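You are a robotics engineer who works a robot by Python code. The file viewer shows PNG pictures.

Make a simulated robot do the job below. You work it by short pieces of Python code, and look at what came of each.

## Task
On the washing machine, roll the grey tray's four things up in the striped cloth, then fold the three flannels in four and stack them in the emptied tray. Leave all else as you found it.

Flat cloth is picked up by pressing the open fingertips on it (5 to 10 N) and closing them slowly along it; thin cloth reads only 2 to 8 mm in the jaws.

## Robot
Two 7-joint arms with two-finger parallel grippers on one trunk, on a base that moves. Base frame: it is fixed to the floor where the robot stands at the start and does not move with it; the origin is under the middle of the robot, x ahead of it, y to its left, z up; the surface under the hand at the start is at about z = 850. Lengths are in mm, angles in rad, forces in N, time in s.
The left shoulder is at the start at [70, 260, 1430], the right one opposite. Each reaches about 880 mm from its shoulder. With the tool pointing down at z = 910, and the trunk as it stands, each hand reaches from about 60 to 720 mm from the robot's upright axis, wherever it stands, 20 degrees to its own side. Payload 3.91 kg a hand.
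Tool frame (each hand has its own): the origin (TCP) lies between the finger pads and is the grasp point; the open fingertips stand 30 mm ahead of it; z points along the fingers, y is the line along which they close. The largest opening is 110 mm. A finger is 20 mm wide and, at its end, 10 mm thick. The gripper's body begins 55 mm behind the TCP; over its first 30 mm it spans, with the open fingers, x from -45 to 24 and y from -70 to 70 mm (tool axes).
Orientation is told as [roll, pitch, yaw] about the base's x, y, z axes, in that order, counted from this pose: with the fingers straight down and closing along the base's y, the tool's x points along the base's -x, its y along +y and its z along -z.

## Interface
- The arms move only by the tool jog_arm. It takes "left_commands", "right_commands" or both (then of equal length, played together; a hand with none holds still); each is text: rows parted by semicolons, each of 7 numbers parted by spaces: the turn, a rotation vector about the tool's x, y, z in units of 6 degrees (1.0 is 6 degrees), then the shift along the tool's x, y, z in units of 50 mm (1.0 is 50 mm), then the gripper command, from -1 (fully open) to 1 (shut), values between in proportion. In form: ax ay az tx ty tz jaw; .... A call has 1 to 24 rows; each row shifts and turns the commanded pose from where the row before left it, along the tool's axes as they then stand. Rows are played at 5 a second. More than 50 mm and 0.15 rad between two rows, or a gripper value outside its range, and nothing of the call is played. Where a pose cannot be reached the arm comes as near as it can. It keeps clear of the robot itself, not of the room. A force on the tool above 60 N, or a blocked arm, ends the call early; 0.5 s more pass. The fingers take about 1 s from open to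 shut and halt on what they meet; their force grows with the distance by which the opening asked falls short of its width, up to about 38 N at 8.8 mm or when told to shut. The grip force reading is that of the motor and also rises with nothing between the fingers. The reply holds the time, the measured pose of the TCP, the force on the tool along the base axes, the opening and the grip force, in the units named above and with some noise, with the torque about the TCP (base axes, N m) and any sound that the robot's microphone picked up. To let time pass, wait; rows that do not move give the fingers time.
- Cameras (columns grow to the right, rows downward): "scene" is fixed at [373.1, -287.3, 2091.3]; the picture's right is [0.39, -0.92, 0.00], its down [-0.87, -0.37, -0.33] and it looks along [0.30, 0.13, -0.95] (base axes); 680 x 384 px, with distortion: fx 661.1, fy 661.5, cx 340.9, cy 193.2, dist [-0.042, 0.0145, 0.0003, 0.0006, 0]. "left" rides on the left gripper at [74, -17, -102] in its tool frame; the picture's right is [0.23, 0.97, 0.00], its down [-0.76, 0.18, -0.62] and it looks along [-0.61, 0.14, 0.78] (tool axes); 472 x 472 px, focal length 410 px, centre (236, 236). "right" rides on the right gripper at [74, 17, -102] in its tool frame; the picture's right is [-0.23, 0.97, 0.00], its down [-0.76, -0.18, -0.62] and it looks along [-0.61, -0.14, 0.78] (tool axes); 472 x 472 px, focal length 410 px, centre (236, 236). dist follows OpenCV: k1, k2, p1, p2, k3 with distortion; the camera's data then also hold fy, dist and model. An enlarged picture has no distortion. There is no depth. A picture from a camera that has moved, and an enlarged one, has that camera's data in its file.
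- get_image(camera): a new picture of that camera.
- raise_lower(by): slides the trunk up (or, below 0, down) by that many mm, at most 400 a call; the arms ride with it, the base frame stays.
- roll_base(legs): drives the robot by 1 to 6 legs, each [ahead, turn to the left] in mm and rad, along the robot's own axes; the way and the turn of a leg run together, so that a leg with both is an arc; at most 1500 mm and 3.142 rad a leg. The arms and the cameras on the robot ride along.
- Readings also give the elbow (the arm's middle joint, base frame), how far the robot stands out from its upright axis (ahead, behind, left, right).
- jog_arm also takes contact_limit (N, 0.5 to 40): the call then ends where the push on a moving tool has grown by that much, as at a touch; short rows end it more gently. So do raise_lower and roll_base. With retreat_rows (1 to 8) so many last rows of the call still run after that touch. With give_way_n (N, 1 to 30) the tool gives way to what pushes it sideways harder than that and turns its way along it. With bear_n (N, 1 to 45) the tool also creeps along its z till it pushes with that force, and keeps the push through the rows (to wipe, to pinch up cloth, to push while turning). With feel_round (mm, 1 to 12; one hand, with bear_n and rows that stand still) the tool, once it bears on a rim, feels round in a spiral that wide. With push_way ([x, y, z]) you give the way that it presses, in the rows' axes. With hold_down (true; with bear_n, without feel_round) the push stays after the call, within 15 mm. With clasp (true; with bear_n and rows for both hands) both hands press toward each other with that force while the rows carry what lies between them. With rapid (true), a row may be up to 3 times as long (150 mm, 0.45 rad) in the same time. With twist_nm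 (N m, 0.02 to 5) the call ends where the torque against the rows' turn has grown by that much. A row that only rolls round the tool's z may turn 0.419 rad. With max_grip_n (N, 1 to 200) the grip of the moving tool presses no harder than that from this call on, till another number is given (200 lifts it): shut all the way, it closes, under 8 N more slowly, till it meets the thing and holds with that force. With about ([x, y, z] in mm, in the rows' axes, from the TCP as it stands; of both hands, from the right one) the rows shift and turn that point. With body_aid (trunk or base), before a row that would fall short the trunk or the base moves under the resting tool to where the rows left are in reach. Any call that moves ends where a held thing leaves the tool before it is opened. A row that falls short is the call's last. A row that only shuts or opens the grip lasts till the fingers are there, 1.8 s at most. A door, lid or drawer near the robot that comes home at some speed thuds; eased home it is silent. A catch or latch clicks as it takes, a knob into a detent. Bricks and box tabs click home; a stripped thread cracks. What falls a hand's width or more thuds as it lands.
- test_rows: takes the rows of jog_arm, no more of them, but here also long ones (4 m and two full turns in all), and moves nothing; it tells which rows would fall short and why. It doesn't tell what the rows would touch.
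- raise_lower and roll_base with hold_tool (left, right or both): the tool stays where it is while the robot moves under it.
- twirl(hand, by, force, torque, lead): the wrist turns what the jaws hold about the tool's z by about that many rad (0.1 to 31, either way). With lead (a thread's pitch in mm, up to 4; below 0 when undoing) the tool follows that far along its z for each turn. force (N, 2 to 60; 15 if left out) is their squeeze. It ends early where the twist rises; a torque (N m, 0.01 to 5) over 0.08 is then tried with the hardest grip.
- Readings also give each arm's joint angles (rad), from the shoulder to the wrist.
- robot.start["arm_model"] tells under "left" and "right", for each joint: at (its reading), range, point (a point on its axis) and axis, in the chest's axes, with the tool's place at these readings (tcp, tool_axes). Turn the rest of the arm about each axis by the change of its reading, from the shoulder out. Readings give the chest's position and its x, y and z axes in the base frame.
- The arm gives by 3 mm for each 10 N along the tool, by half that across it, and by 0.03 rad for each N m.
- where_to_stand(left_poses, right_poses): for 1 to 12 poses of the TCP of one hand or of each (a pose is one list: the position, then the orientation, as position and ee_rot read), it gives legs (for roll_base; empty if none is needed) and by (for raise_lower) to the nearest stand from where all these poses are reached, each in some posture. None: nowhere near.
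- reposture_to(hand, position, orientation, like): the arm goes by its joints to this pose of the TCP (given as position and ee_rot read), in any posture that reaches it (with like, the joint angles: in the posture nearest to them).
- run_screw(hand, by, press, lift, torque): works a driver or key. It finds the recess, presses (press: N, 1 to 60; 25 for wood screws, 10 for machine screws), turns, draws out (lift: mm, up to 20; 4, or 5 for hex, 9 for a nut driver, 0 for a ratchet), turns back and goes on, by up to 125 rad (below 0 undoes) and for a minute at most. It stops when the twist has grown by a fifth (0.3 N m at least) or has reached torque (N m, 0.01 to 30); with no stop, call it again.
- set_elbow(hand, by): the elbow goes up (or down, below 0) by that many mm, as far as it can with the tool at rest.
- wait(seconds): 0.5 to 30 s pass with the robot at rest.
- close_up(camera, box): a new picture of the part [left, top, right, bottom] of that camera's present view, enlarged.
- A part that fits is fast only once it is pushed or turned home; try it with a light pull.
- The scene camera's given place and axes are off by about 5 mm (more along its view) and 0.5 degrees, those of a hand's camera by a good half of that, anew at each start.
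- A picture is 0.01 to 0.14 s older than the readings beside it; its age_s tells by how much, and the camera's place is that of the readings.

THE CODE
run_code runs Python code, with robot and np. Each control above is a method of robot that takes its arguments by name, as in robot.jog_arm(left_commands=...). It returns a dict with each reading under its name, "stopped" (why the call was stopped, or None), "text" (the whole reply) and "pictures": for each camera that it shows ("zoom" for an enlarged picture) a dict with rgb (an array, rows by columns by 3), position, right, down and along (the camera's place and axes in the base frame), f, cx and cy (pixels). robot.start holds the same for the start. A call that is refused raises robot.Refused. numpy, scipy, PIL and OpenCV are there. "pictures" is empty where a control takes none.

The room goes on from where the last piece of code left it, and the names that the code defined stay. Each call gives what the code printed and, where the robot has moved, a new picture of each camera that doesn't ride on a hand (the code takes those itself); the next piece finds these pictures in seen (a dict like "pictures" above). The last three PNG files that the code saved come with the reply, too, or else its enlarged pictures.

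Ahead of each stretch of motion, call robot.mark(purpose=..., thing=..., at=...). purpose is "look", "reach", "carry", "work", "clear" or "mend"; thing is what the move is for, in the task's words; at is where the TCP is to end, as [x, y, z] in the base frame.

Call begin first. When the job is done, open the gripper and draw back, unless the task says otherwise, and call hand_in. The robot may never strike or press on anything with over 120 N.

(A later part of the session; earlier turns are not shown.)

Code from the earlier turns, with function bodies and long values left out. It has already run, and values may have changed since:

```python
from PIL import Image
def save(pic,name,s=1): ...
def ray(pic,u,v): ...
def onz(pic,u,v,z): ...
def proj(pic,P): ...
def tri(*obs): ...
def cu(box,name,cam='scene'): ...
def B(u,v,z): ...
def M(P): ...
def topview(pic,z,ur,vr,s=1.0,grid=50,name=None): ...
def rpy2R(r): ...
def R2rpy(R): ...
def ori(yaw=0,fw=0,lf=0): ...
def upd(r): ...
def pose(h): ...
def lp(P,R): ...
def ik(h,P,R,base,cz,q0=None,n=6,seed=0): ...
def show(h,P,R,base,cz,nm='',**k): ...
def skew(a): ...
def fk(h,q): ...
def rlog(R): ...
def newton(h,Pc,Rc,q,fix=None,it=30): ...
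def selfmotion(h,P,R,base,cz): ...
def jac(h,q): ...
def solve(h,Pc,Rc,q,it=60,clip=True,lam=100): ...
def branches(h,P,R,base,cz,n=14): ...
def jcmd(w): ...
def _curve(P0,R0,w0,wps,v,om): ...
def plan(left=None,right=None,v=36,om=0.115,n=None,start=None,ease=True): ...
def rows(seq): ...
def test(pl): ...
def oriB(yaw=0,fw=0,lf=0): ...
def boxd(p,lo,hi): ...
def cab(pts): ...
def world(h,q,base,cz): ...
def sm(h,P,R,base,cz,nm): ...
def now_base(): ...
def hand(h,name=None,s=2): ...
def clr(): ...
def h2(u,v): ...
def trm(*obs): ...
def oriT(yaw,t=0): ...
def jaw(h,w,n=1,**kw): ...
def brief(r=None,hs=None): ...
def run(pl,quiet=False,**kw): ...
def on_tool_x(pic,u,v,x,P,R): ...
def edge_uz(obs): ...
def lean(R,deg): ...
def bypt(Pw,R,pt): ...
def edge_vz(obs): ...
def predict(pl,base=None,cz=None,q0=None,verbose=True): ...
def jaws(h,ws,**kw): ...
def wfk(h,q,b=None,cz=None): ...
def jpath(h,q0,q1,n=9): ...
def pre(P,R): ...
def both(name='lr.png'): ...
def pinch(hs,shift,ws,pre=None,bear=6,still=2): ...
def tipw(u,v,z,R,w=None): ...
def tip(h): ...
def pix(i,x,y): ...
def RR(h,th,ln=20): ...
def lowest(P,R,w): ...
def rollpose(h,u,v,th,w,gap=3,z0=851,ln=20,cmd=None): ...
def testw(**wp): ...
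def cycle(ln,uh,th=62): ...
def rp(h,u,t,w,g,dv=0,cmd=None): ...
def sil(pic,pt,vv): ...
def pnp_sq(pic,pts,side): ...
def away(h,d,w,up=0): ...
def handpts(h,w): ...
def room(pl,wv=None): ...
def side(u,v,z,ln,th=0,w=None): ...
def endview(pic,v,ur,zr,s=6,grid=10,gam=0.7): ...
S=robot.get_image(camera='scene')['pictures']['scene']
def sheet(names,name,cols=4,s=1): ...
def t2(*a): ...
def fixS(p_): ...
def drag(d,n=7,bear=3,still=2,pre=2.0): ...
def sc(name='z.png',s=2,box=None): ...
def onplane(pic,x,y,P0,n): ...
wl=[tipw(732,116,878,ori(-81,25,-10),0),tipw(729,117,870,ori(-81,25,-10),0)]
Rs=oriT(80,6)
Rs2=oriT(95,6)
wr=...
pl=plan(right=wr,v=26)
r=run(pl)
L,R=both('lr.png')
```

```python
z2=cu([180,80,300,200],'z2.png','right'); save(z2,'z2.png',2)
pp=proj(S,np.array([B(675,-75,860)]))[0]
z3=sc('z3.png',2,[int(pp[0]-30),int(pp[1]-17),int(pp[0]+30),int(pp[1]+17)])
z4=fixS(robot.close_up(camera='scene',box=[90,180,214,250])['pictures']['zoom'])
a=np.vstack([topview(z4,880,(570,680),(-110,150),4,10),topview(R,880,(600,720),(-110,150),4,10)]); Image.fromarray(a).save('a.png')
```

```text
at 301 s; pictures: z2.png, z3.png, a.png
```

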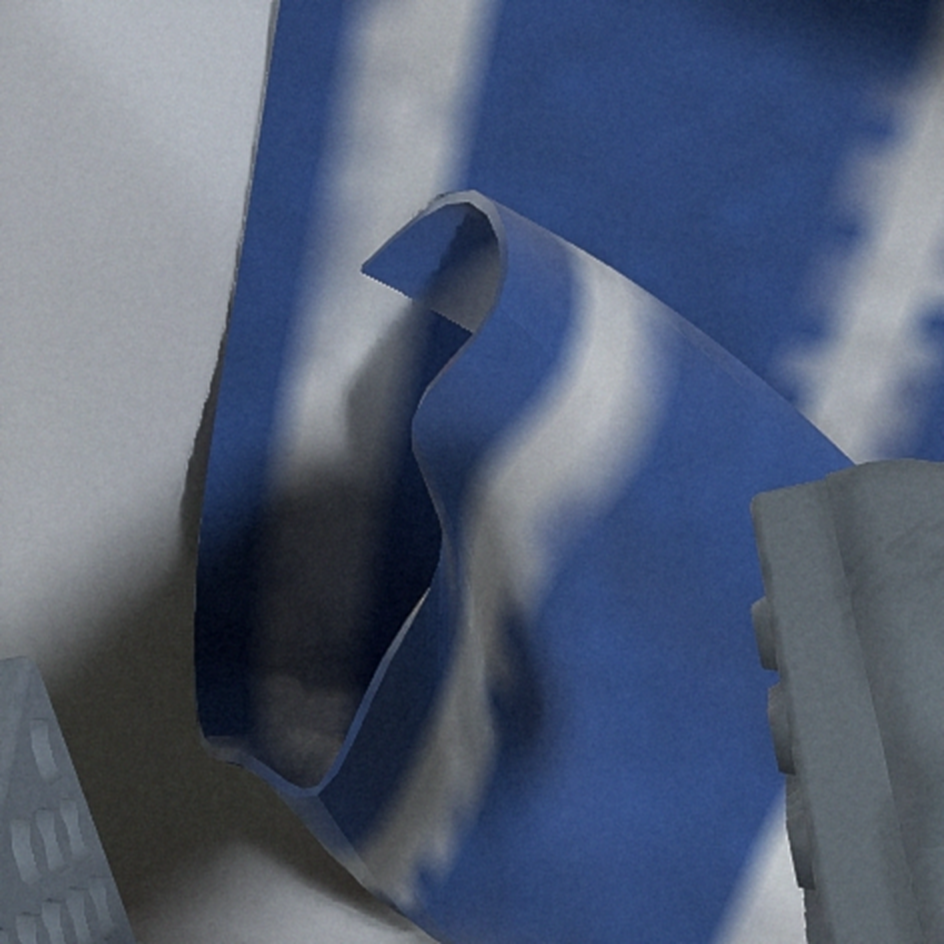

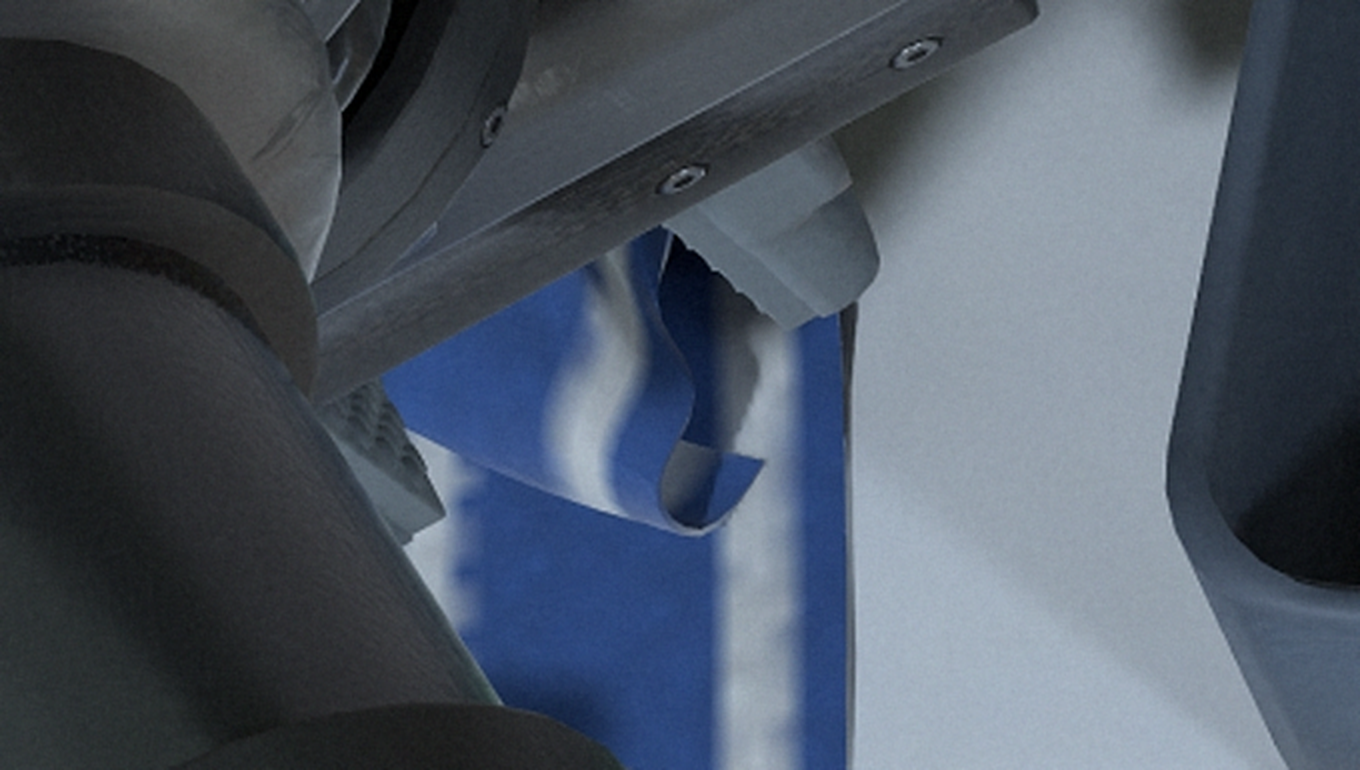

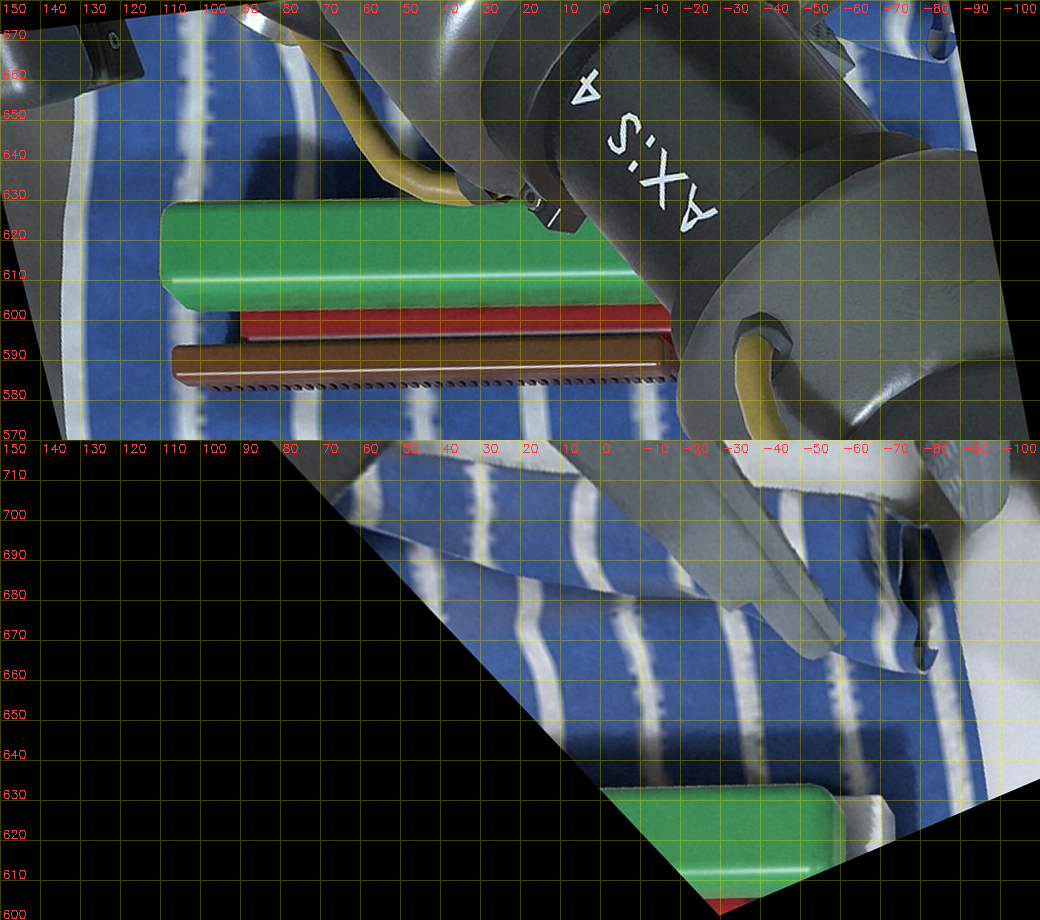

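```python
Rs=oriT(88,8)
wr=[tipw(650,-45,912,ori(58,6,4),42),tipw(618,-2,908,oriT(84,8),50),tipw(613,4,897,Rs,50)]
pl=plan(right=wr,v=30); predict(pl)
robot.mark(purpose='mend',thing='green case',at=tipw(611,4,881,Rs,50)[0].tolist())
r=run(pl)
R=hand('right','r.png'); topview(R,888,(560,680),(-110,150),4,10,'a.png')
```

```text
pred right min cab 123 at 3 max err 0.2 [1.73, -0.06, -2.02, 1.08, -1.1, 0.4, 1.26] [ 447.  -207.2 1247. ]
t=303.5 stopped=None
 r uvz [612.4  -0.4 925.6] z^ [0.0, 0.14, -0.99] yaw 88 w 49.1 gf 0.1 F [-0.1  0.   0.2] elbow [ 444.4 -205.1 1249. ] q [1.74, -0.06, -2.04, 1.08, -1.08, 0.42, 1.27]
 base [2.1, -2.1, 0.295] chest z 1198 cab {'left': 194, 'right': 146}
at 304 s; pictures: scene, r.png, a.png
```

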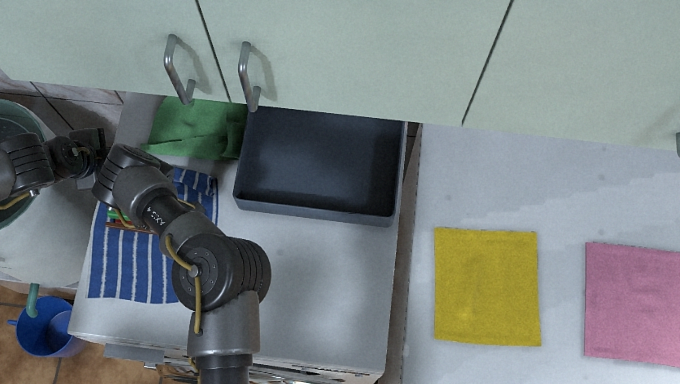

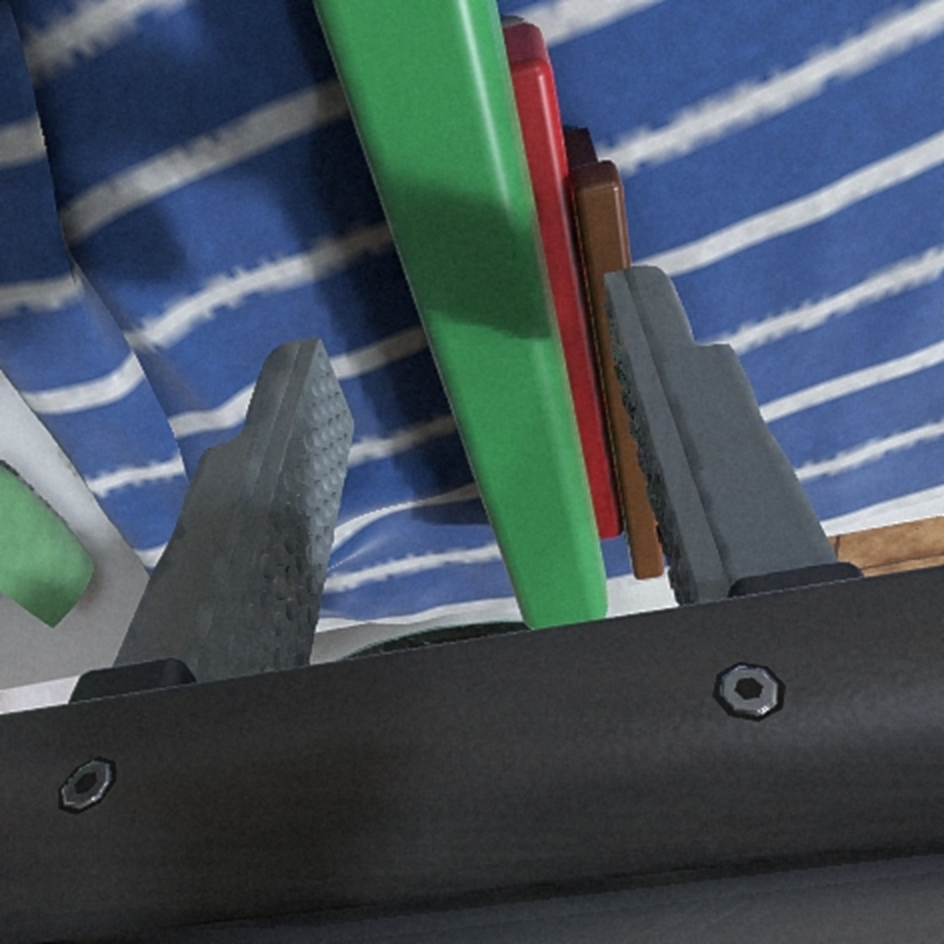

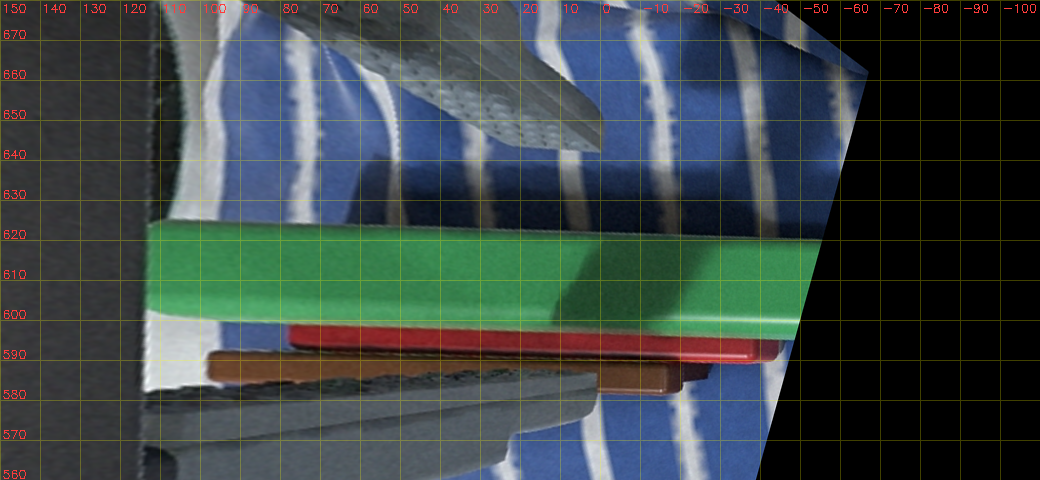

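```python
Rs=oriT(86.7,8)
r=run(plan(right=[tipw(607,6,880.5,Rs,34)],v=12),quiet=True)
r=jaw('right',17); brief(r)
r=run(plan(right=[tipw(609,6,888,Rs,17),tipw(630,5,889,Rs,17)],v=14))
Ra=hand('right','r.png')
r=upd(robot.wait(seconds=0.7)); Rb=hand('right')
a=np.vstack([topview(Ra,872,(560,660),(-110,150),4,10),topview(Rb,872,(560,660),(-110,150),4,10)]); Image.fromarray(a).save('a.png')
```

```text
t=305.5 stopped=None
 r uvz [607.    1.8 910.9] z^ [0.01, 0.14, -0.99] yaw 87 w 23.8 gf 26.3 F [0.  0.5 0.4] elbow [ 446.5 -208.9 1239. ] q [1.72, -0.05, -2.03, 1.11, -1.07, 0.37, 1.31]
 base [2.1, -2.1, 0.295] chest z 1198 cab {'left': 193, 'right': 161}
t=306.6 stopped=None
 r uvz [630.2   1.  918.5] z^ [0.0, 0.14, -0.99] yaw 87 w 23.8 gf 26.6 F [-0.2  0.2 -0.2] elbow [ 443.4 -187.1 1237. ] q [1.72, -0.11, -2.08, 0.94, -1.08, 0.48, 1.22]
 base [2.1, -2.1, 0.295] chest z 1198 cab {'left': 193, 'right': 149}
at 307 s; pictures: scene, r.png, a.png
```

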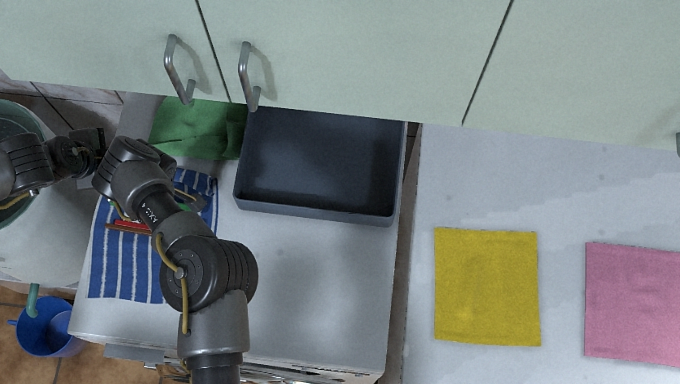

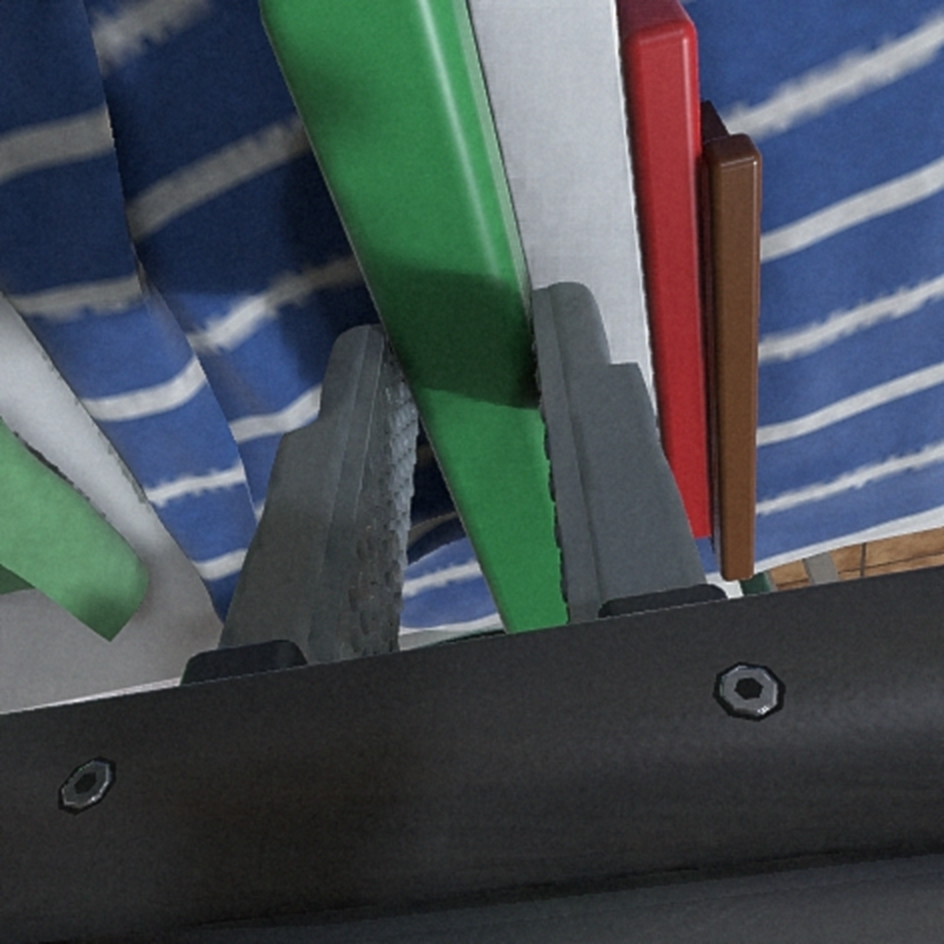

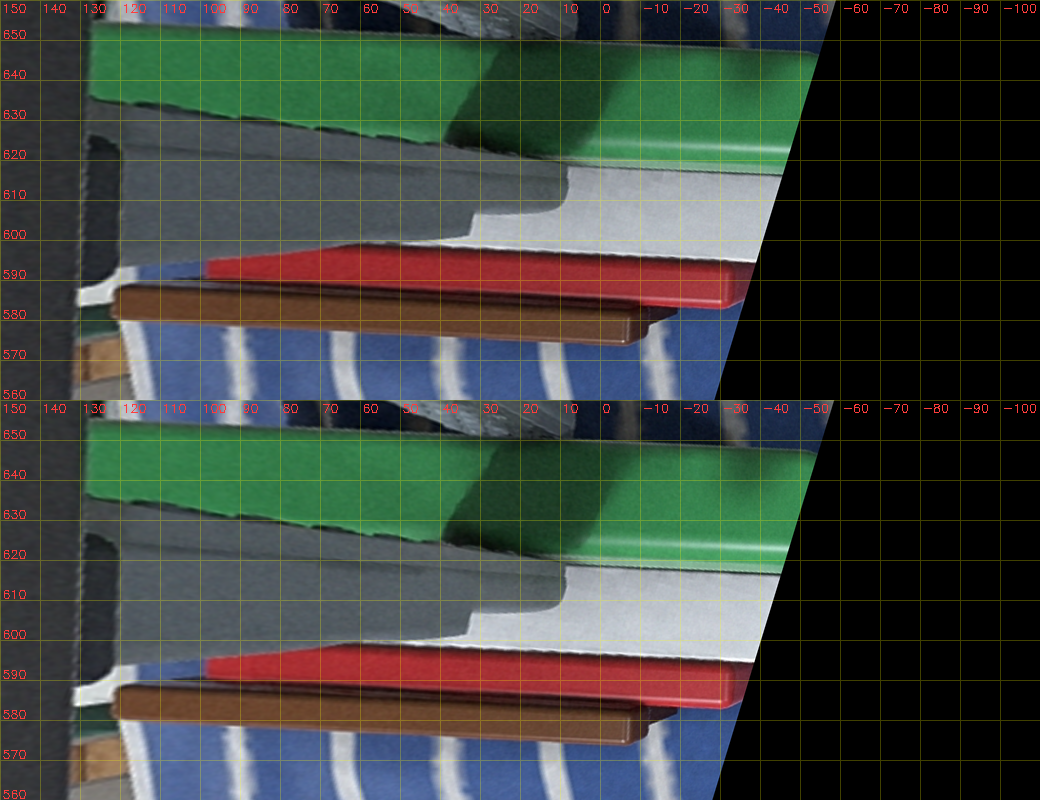

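```python
Rs=oriT(87,8)
robot.mark(purpose='mend',thing='green case',at=tipw(644.5,-3,860,Rs,17)[0].tolist())
r=run(plan(right=[tipw(643,-2,884,Rs,17),tipw(644.5,-3,866,Rs,17)],v=14),quiet=True)
r=run(plan(right=[tipw(644.5,-3,858.5,Rs,17)],v=4,ease=False),contact_limit=2)
r=jaw('right',27)
wr=[tipw(645,-2,878,Rs,28),tipw(632,10,886,Rs,62),tipw(618,22,884,Rs,94),tipw(616,24,874,Rs,96)]
pl=plan(right=wr,v=11); print(len(pl['right']))
robot.mark(purpose='mend',thing='the four things',at=tipw(616,24,856,Rs,96)[0].tolist())
r=run(pl)
R=hand('right','r.png'); topview(R,870,(560,680),(-110,150),4,10,'a.png')
```

```text
t=309.8 stopped=stopped in row 2 (right hand): the force on the tool changed by as much as was asked; the commanded pose now l
 r uvz [643.6  -6.3 889.8] z^ [0.0, 0.14, -0.99] yaw 87 w 23.4 gf 21.2 F [-0.3  0.2  1.1] elbow [ 442.3 -176.4 1213. ] q [1.66, -0.14, -2.14, 0.82, -1.04, 0.51, 1.16]
 base [2.0, -2.1, 0.295] chest z 1198 cab {'left': 194, 'right': 172}
9
t=312.4 stopped=None
 r uvz [615.5  20.1 903.8] z^ [0.01, 0.14, -0.99] yaw 87 w 95.5 gf 0.0 F [-0.1  0.3  0. ] elbow [ 443.2 -180.8 1227. ] q [1.69, -0.13, -2.04, 0.98, -1.08, 0.4, 1.25]
 base [2.1, -2.1, 0.295] chest z 1198 cab {'left': 193, 'right': 165}
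at 312 s; pictures: scene, r.png, a.png
```

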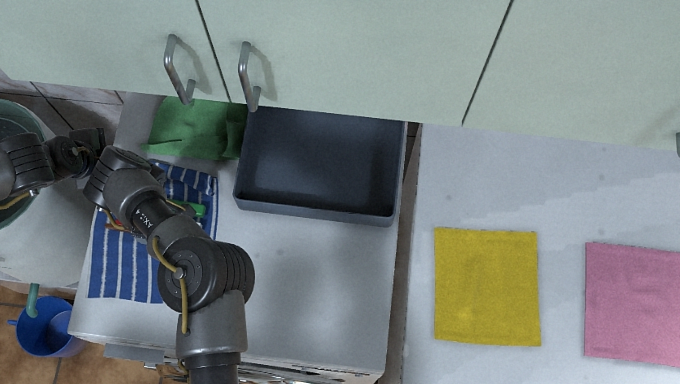

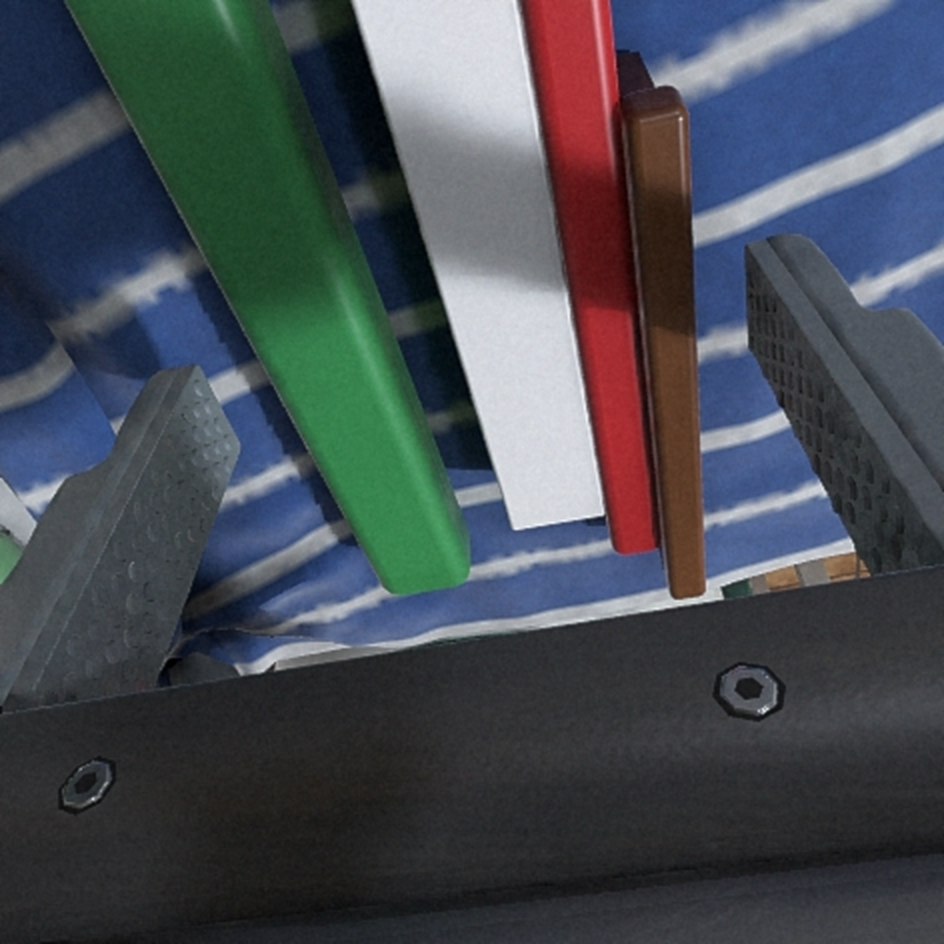

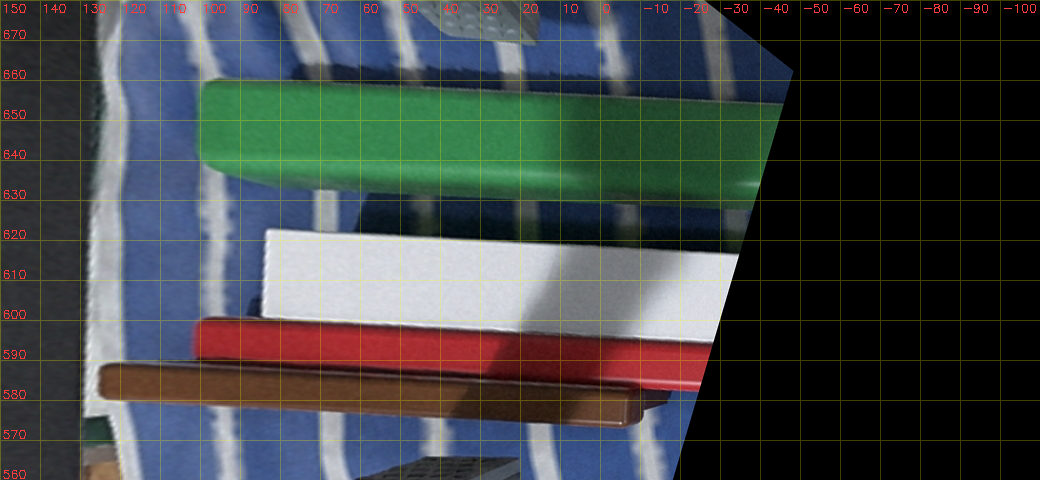

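```python
wr=[tipw(616.5,24,856,Rs,92),tipw(615,24,855.5,Rs,74),tipw(613,24,855.5,Rs,63)]
r=run(plan(right=wr[:1],v=10),quiet=True)
r=run(plan(right=wr[1:],n=5,ease=False),quiet=True); r=jaw('right',63); brief(r)
Rs2=oriT(94,8)
wr=[tipw(613.5,23,860,Rs,63),tipw(617,18,860,Rs2,63),tipw(617.5,17,856,Rs2,63)]
robot.mark(purpose='carry',thing='the four things',at=wr[-1][0].tolist())
r=run(plan(right=wr,v=6))
R=hand('right','r.png'); topview(R,870,(560,680),(-110,150),4,10,'a.png')
```

```text
t=315.7 stopped=None
 r uvz [613.2  19.4 885.9] z^ [0.0, 0.14, -0.99] yaw 87 w 65.9 gf 11.5 F [0.5 0.3 0.6] elbow [ 442.7 -178.6 1214. ] q [1.65, -0.13, -2.05, 0.96, -1.07, 0.39, 1.24]
 base [2.1, -2.1, 0.295] chest z 1198 cab {'left': 193, 'right': 180}
t=317.0 stopped=None
 r uvz [617.7  13.  886. ] z^ [-0.01, 0.14, -0.99] yaw 94 w 65.9 gf 11.5 F [-0.5  0.2  2.4] elbow [ 443.4 -179.9 1216. ] q [1.66, -0.13, -2.08, 0.94, -1.05, 0.44, 1.12]
 base [2.0, -2.1, 0.295] chest z 1198 cab {'left': 193, 'right': 179}
at 317 s; pictures: scene, r.png, a.png
```

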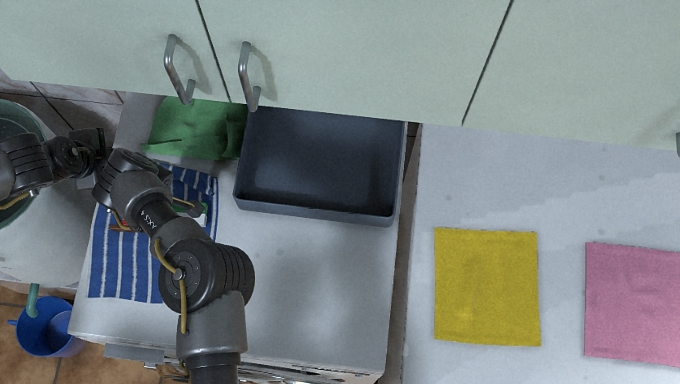

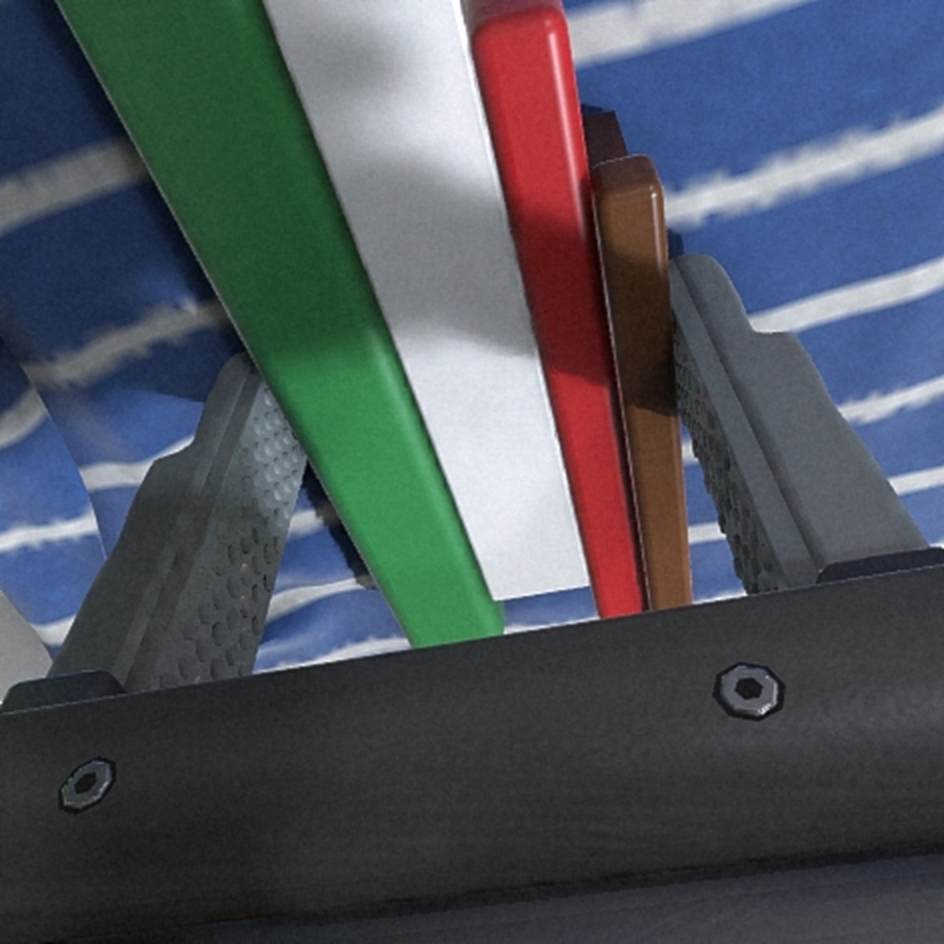

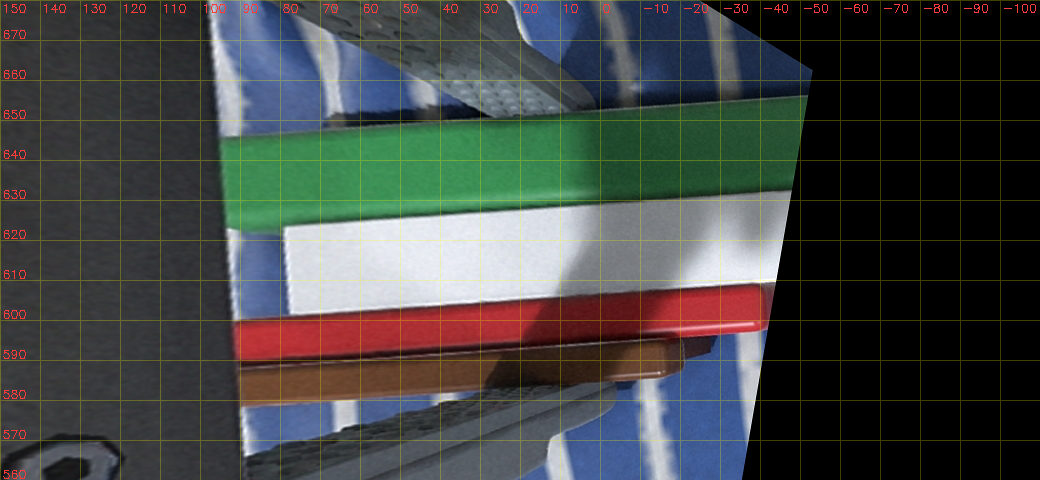

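```python
print('tip',t2((z2,362,268),(z3,765,460)),'curl',t2((z2,490,205),(z3,680,520)),'side',t2((z2,415,420),(z3,692,395)))
r=jaw('right',76)
Rh=ori(25,8,-3)
wr=[tipw(617.5,17,878,Rs2,78),tipw(625,5,897,oriT(86,8),70),tipw(660,-55,897,ori(48,8,2),40),tipw(678,-76,885,Rh,30)]
pl=plan(right=wr,v=26); room(pl); predict(pl)
robot.mark(purpose='reach',thing='striped cloth',at=tipw(680,-77,856,Rh,30)[0].tolist())
r=run(pl)
L,R=both('lr.png'); Z=sc(); topview(R,862,(630,730),(-130,-20),7,10,'a.png')
```

```text
tip (array([680.2, -83.1, 855.8]), array([1.4, 1.4])) curl (array([672.9, -77.7, 857.9]), array([0.8, 0.8])) side (array([681.6, -78.3, 866.9]), array([1.4, 1.4]))
room right {('finger', 'machine'): (np.float64(5.3), 0.0)}
pred right min cab 134 at 9 max err 0.3 [1.64, -0.07, -1.94, 0.78, -1.3, 0.17, 2.03] [ 448.6 -200.1 1214.3]
t=320.8 stopped=None
 r uvz [674.2 -74.1 914.1] z^ [0.14, -0.05, -0.99] yaw 25 w 29.6 gf 0.1 F [0.  0.  0.2] elbow [ 446.1 -199.4 1221. ] q [1.67, -0.08, -2.02, 0.81, -1.25, 0.24, 2.07]
 base [2.0, -2.1, 0.295] chest z 1198 cab {'left': 194, 'right': 144}
at 321 s; pictures: scene, lr.png, z.png, a.png
```

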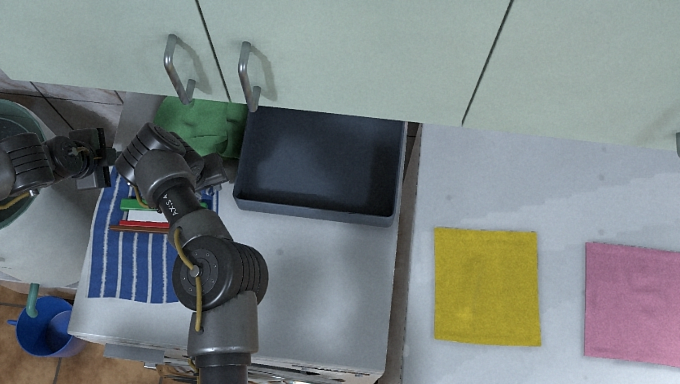

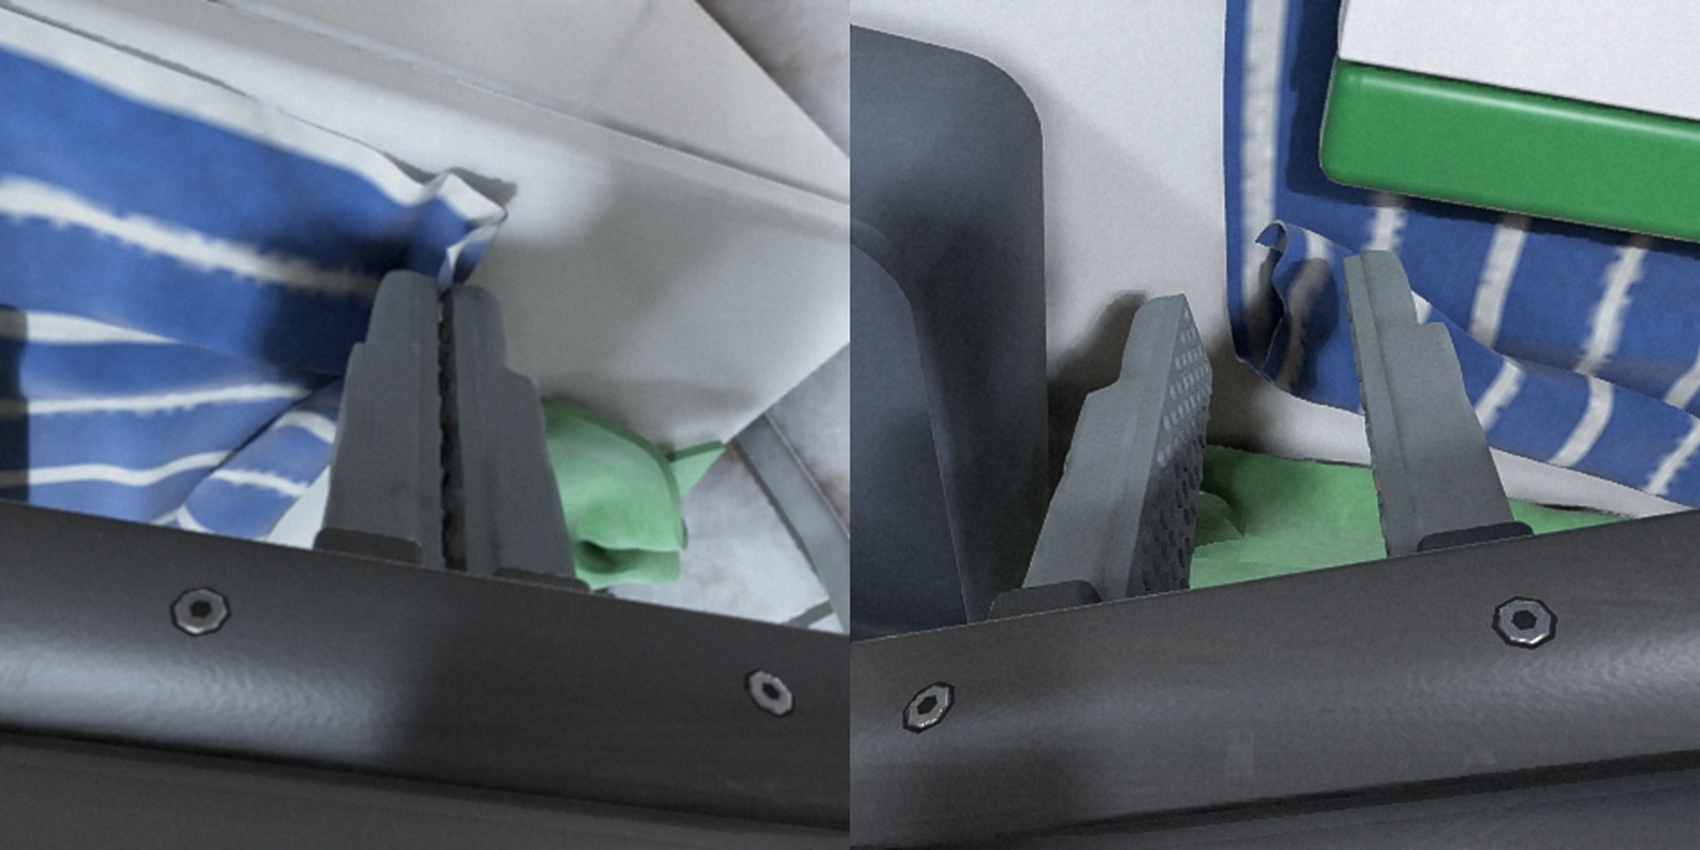

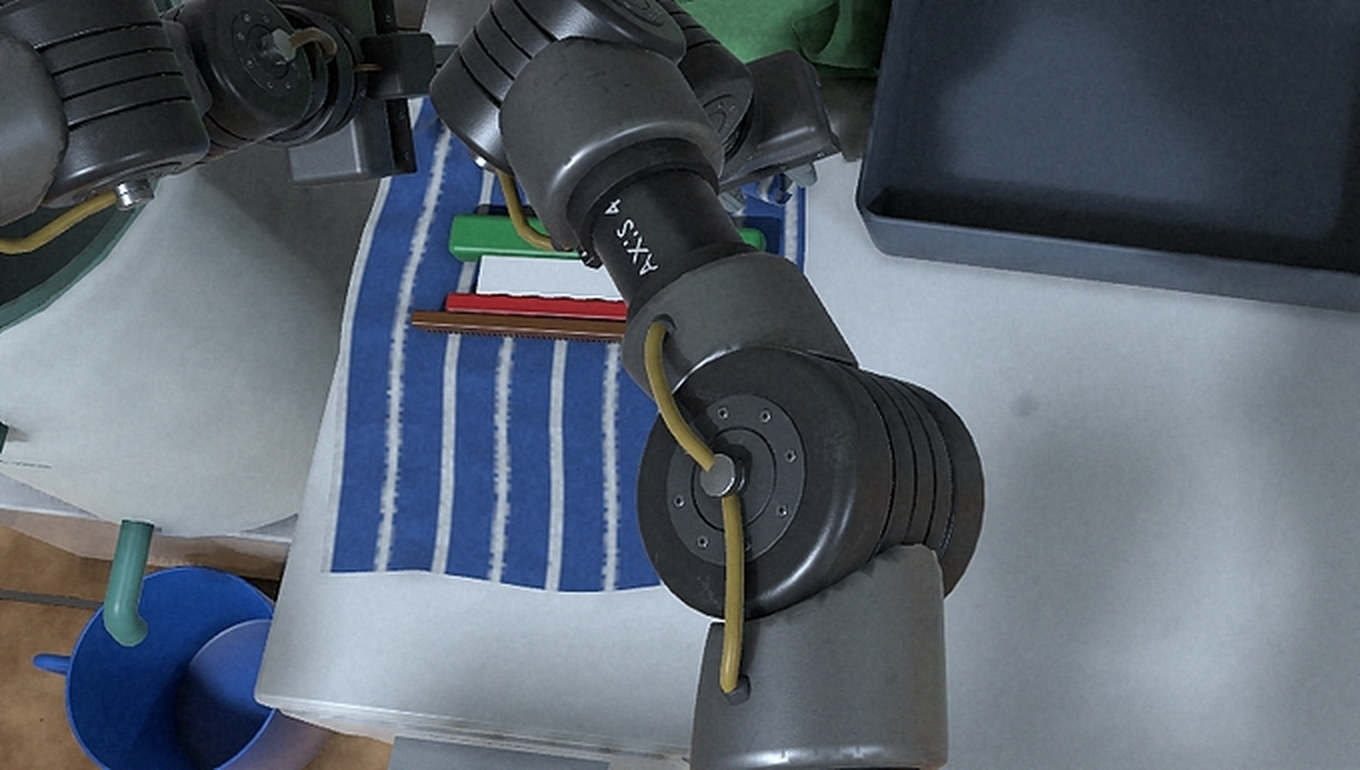

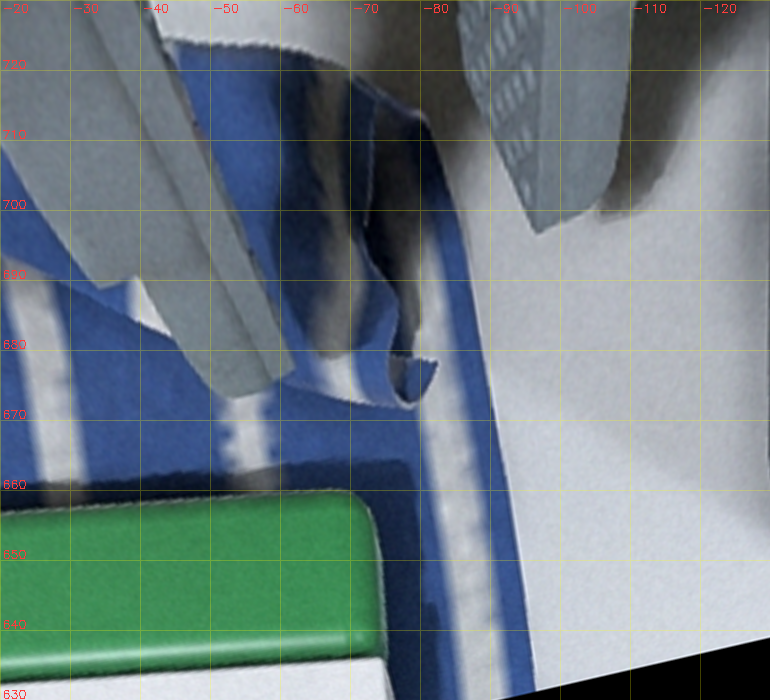

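```python
Rh=ori(14,7,-4)
wr=[tipw(682,-75,868,Rh,28),tipw(682,-75,855.5,Rh,28)]
pl=plan(right=wr,v=12); room(pl); predict(pl)
r=run(pl,quiet=True)
wr=[tipw(681,-70,855,Rh,14),tipw(680.5,-68,855.5,Rh,0)]
r=run(plan(right=wr,n=5,ease=False),quiet=True); r=jaw('right',0); brief(r)
ACT=['left','right']
wr=[tipw(680,-70,868,Rh,0),tipw(672,-76,892,ori(14,7,0),0)]
wl=[tipw(722,117,884,ori(-82,25,-10),0),tipw(690,115,912,ori(-84,25,-10),0)]
robot.mark(purpose='work',thing='striped cloth',at=B(570,-90,900).tolist())
r=run(plan(left=wl,right=wr,v=16))
L,R=both('lr.png'); Z=sc()
```

```text
room right {('finger', 'machine'): (np.float64(2.9), 5.0)}
pred right min cab 144 at 0 max err 0.1 [1.59, -0.15, -2.05, 0.63, -1.26, 0.26, 2.18] [ 443.4 -173.1 1192.2]
t=323.9 stopped=None
 r uvz [676.4 -65.7 885.3] z^ [0.12, -0.07, -0.99] yaw 14 w 1.6 gf 37.2 F [0.  0.  0.2] elbow [ 440.3 -165.4 1191. ] q [1.59, -0.17, -2.04, 0.61, -1.27, 0.26, 2.17]
 base [2.1, -2.1, 0.295] chest z 1198 cab {'left': 194, 'right': 171}
t=325.6 stopped=None
 l uvz [677.7 119.9 938.8] z^ [0.42, -0.16, -0.89] yaw -79 w 1.6 gf 34.6 F [ 0.1 -0.7 -0.1] elbow [ 432.4  330.5 1273. ] q [1.82, 0.24, -2.15, 1.44, -0.77, -0.04, 1.37]
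 r uvz [668.6 -76.9 922.4] z^ [0.12, -0.0, -0.99] yaw 14 w 1.6 gf 37.6 F [0.  0.1 0.1] elbow [ 449.  -217.9 1227. ] q [1.68, -0.02, -1.97, 0.88, -1.25, 0.24, 2.28]
 base [2.1, -2.1, 0.295] chest z 1197 cab {'left': 168, 'right': 135}
at 326 s; pictures: scene, lr.png, z.png
```

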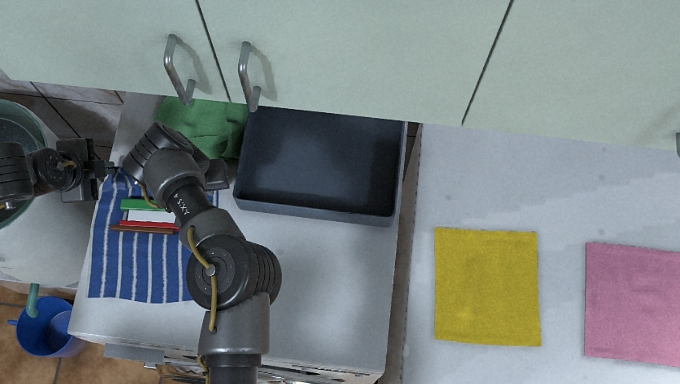

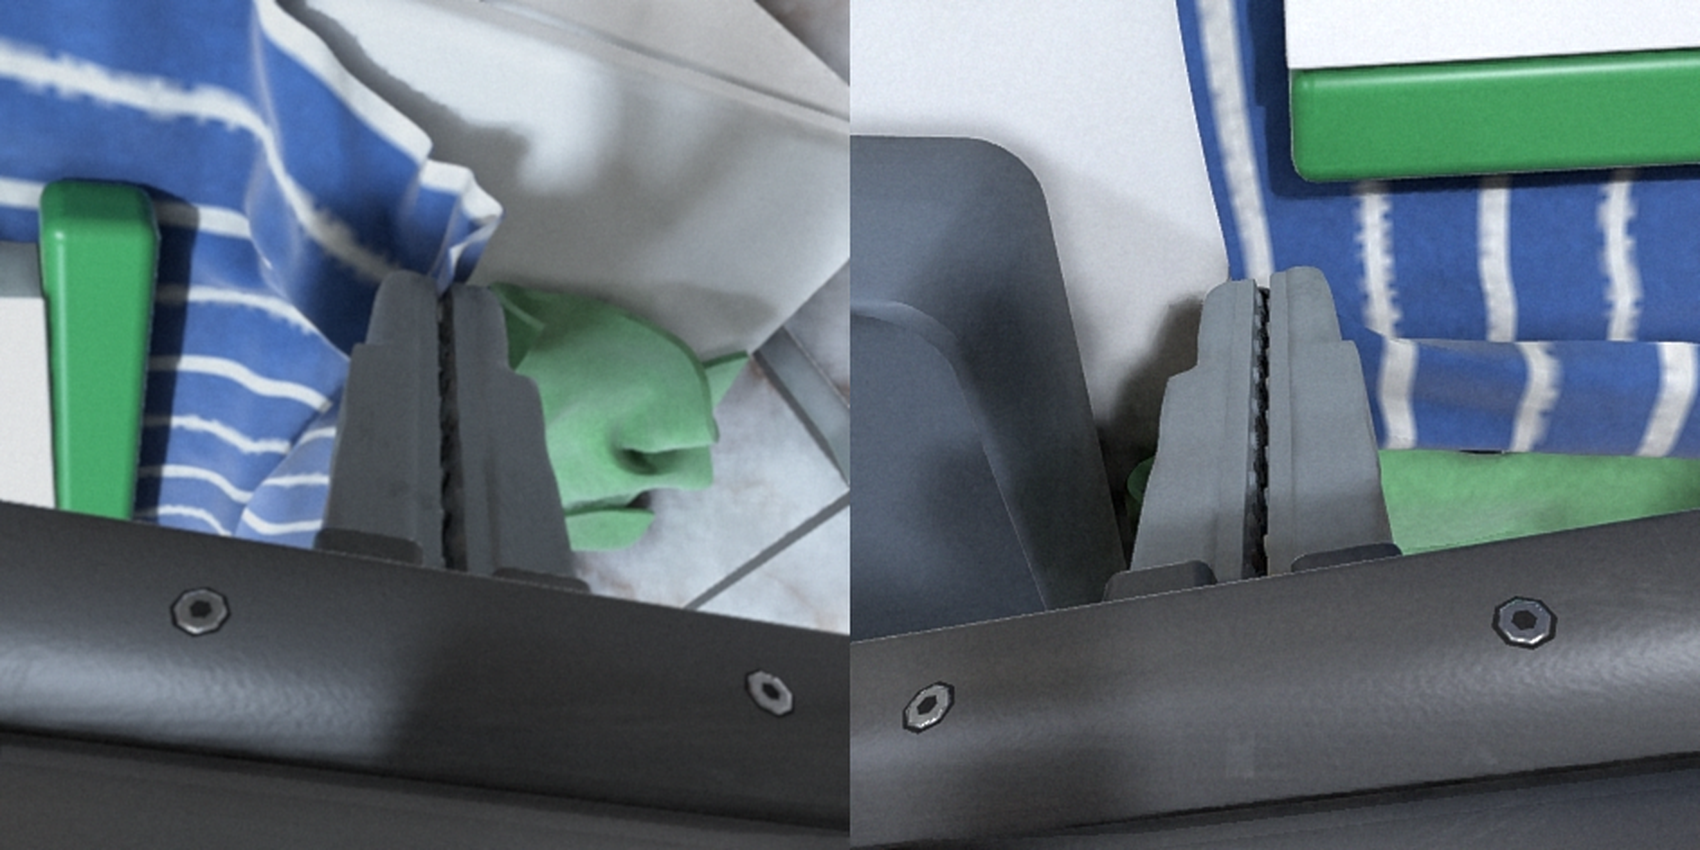

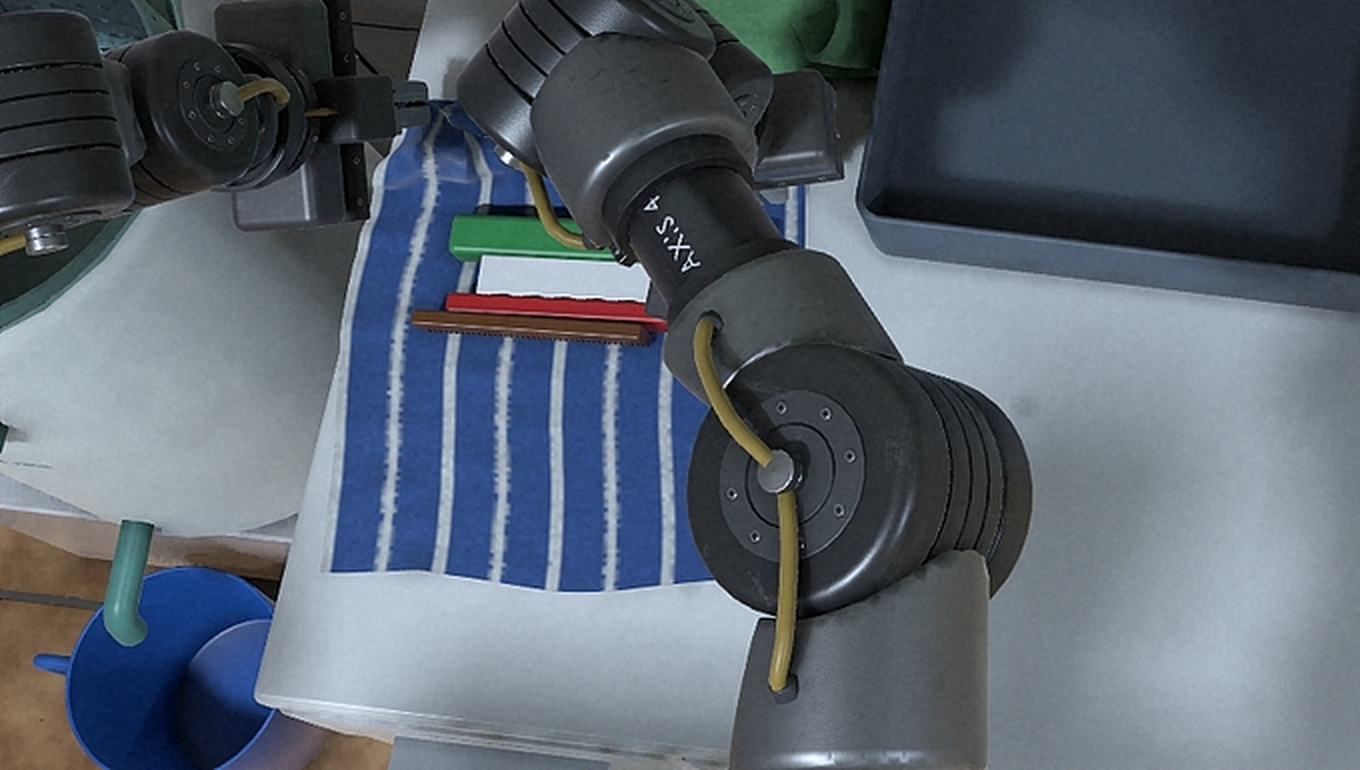

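```python
wr=[tipw(642,-86,918,ori(16,14,0),0),tipw(610,-93,908,ori(18,26,2),0),tipw(592,-96,890,ori(18,34,3),0)]
wl=[tipw(642,114,930,ori(-85,30,-10),0),tipw(600,112,913,ori(-85,38,-10),0),tipw(579,110,892,ori(-85,44,-10),0)]
pl=plan(left=wl,right=wr,v=16); room(pl); predict(pl); test(pl)
r=run(pl)
L,R=both('lr.png'); Z=sc()
```

```text
room left {}
room right {}
pred left min cab 168 at 0 max err 0.2 [1.8, 0.24, -2.22, 2.06, -0.9, -0.84, 1.85] [ 435.1  328.7 1263.6]
pred right min cab 126 at 2 max err 0.0 [1.68, 0.26, -1.93, 1.88, -1.21, -0.59, 2.88] [ 447.1 -327.1 1227.4]
TEST (10 rows): every row is in reach
t=328.1 stopped=None
 l uvz [557.8 113.6 913.6] z^ [0.7, -0.12, -0.71] yaw -74 w 1.6 gf 34.4 F [ 0.3 -1.  -0.6] elbow [ 435.7  334.7 1253. ] q [1.76, 0.26, -2.17, 2.05, -0.96, -0.85, 1.84]
 r uvz [575.4 -96.6 914.8] z^ [0.56, 0.04, -0.83] yaw 15 w 1.6 gf 37.1 F [0.4 0.6 0.1] elbow [ 444.4 -327.  1230. ] q [1.69, 0.26, -1.94, 1.88, -1.19, -0.58, 2.86]
 base [2.1, -2.1, 0.295] chest z 1198 cab {'left': 278, 'right': 215}
at 328 s; pictures: scene, lr.png, z.png
```

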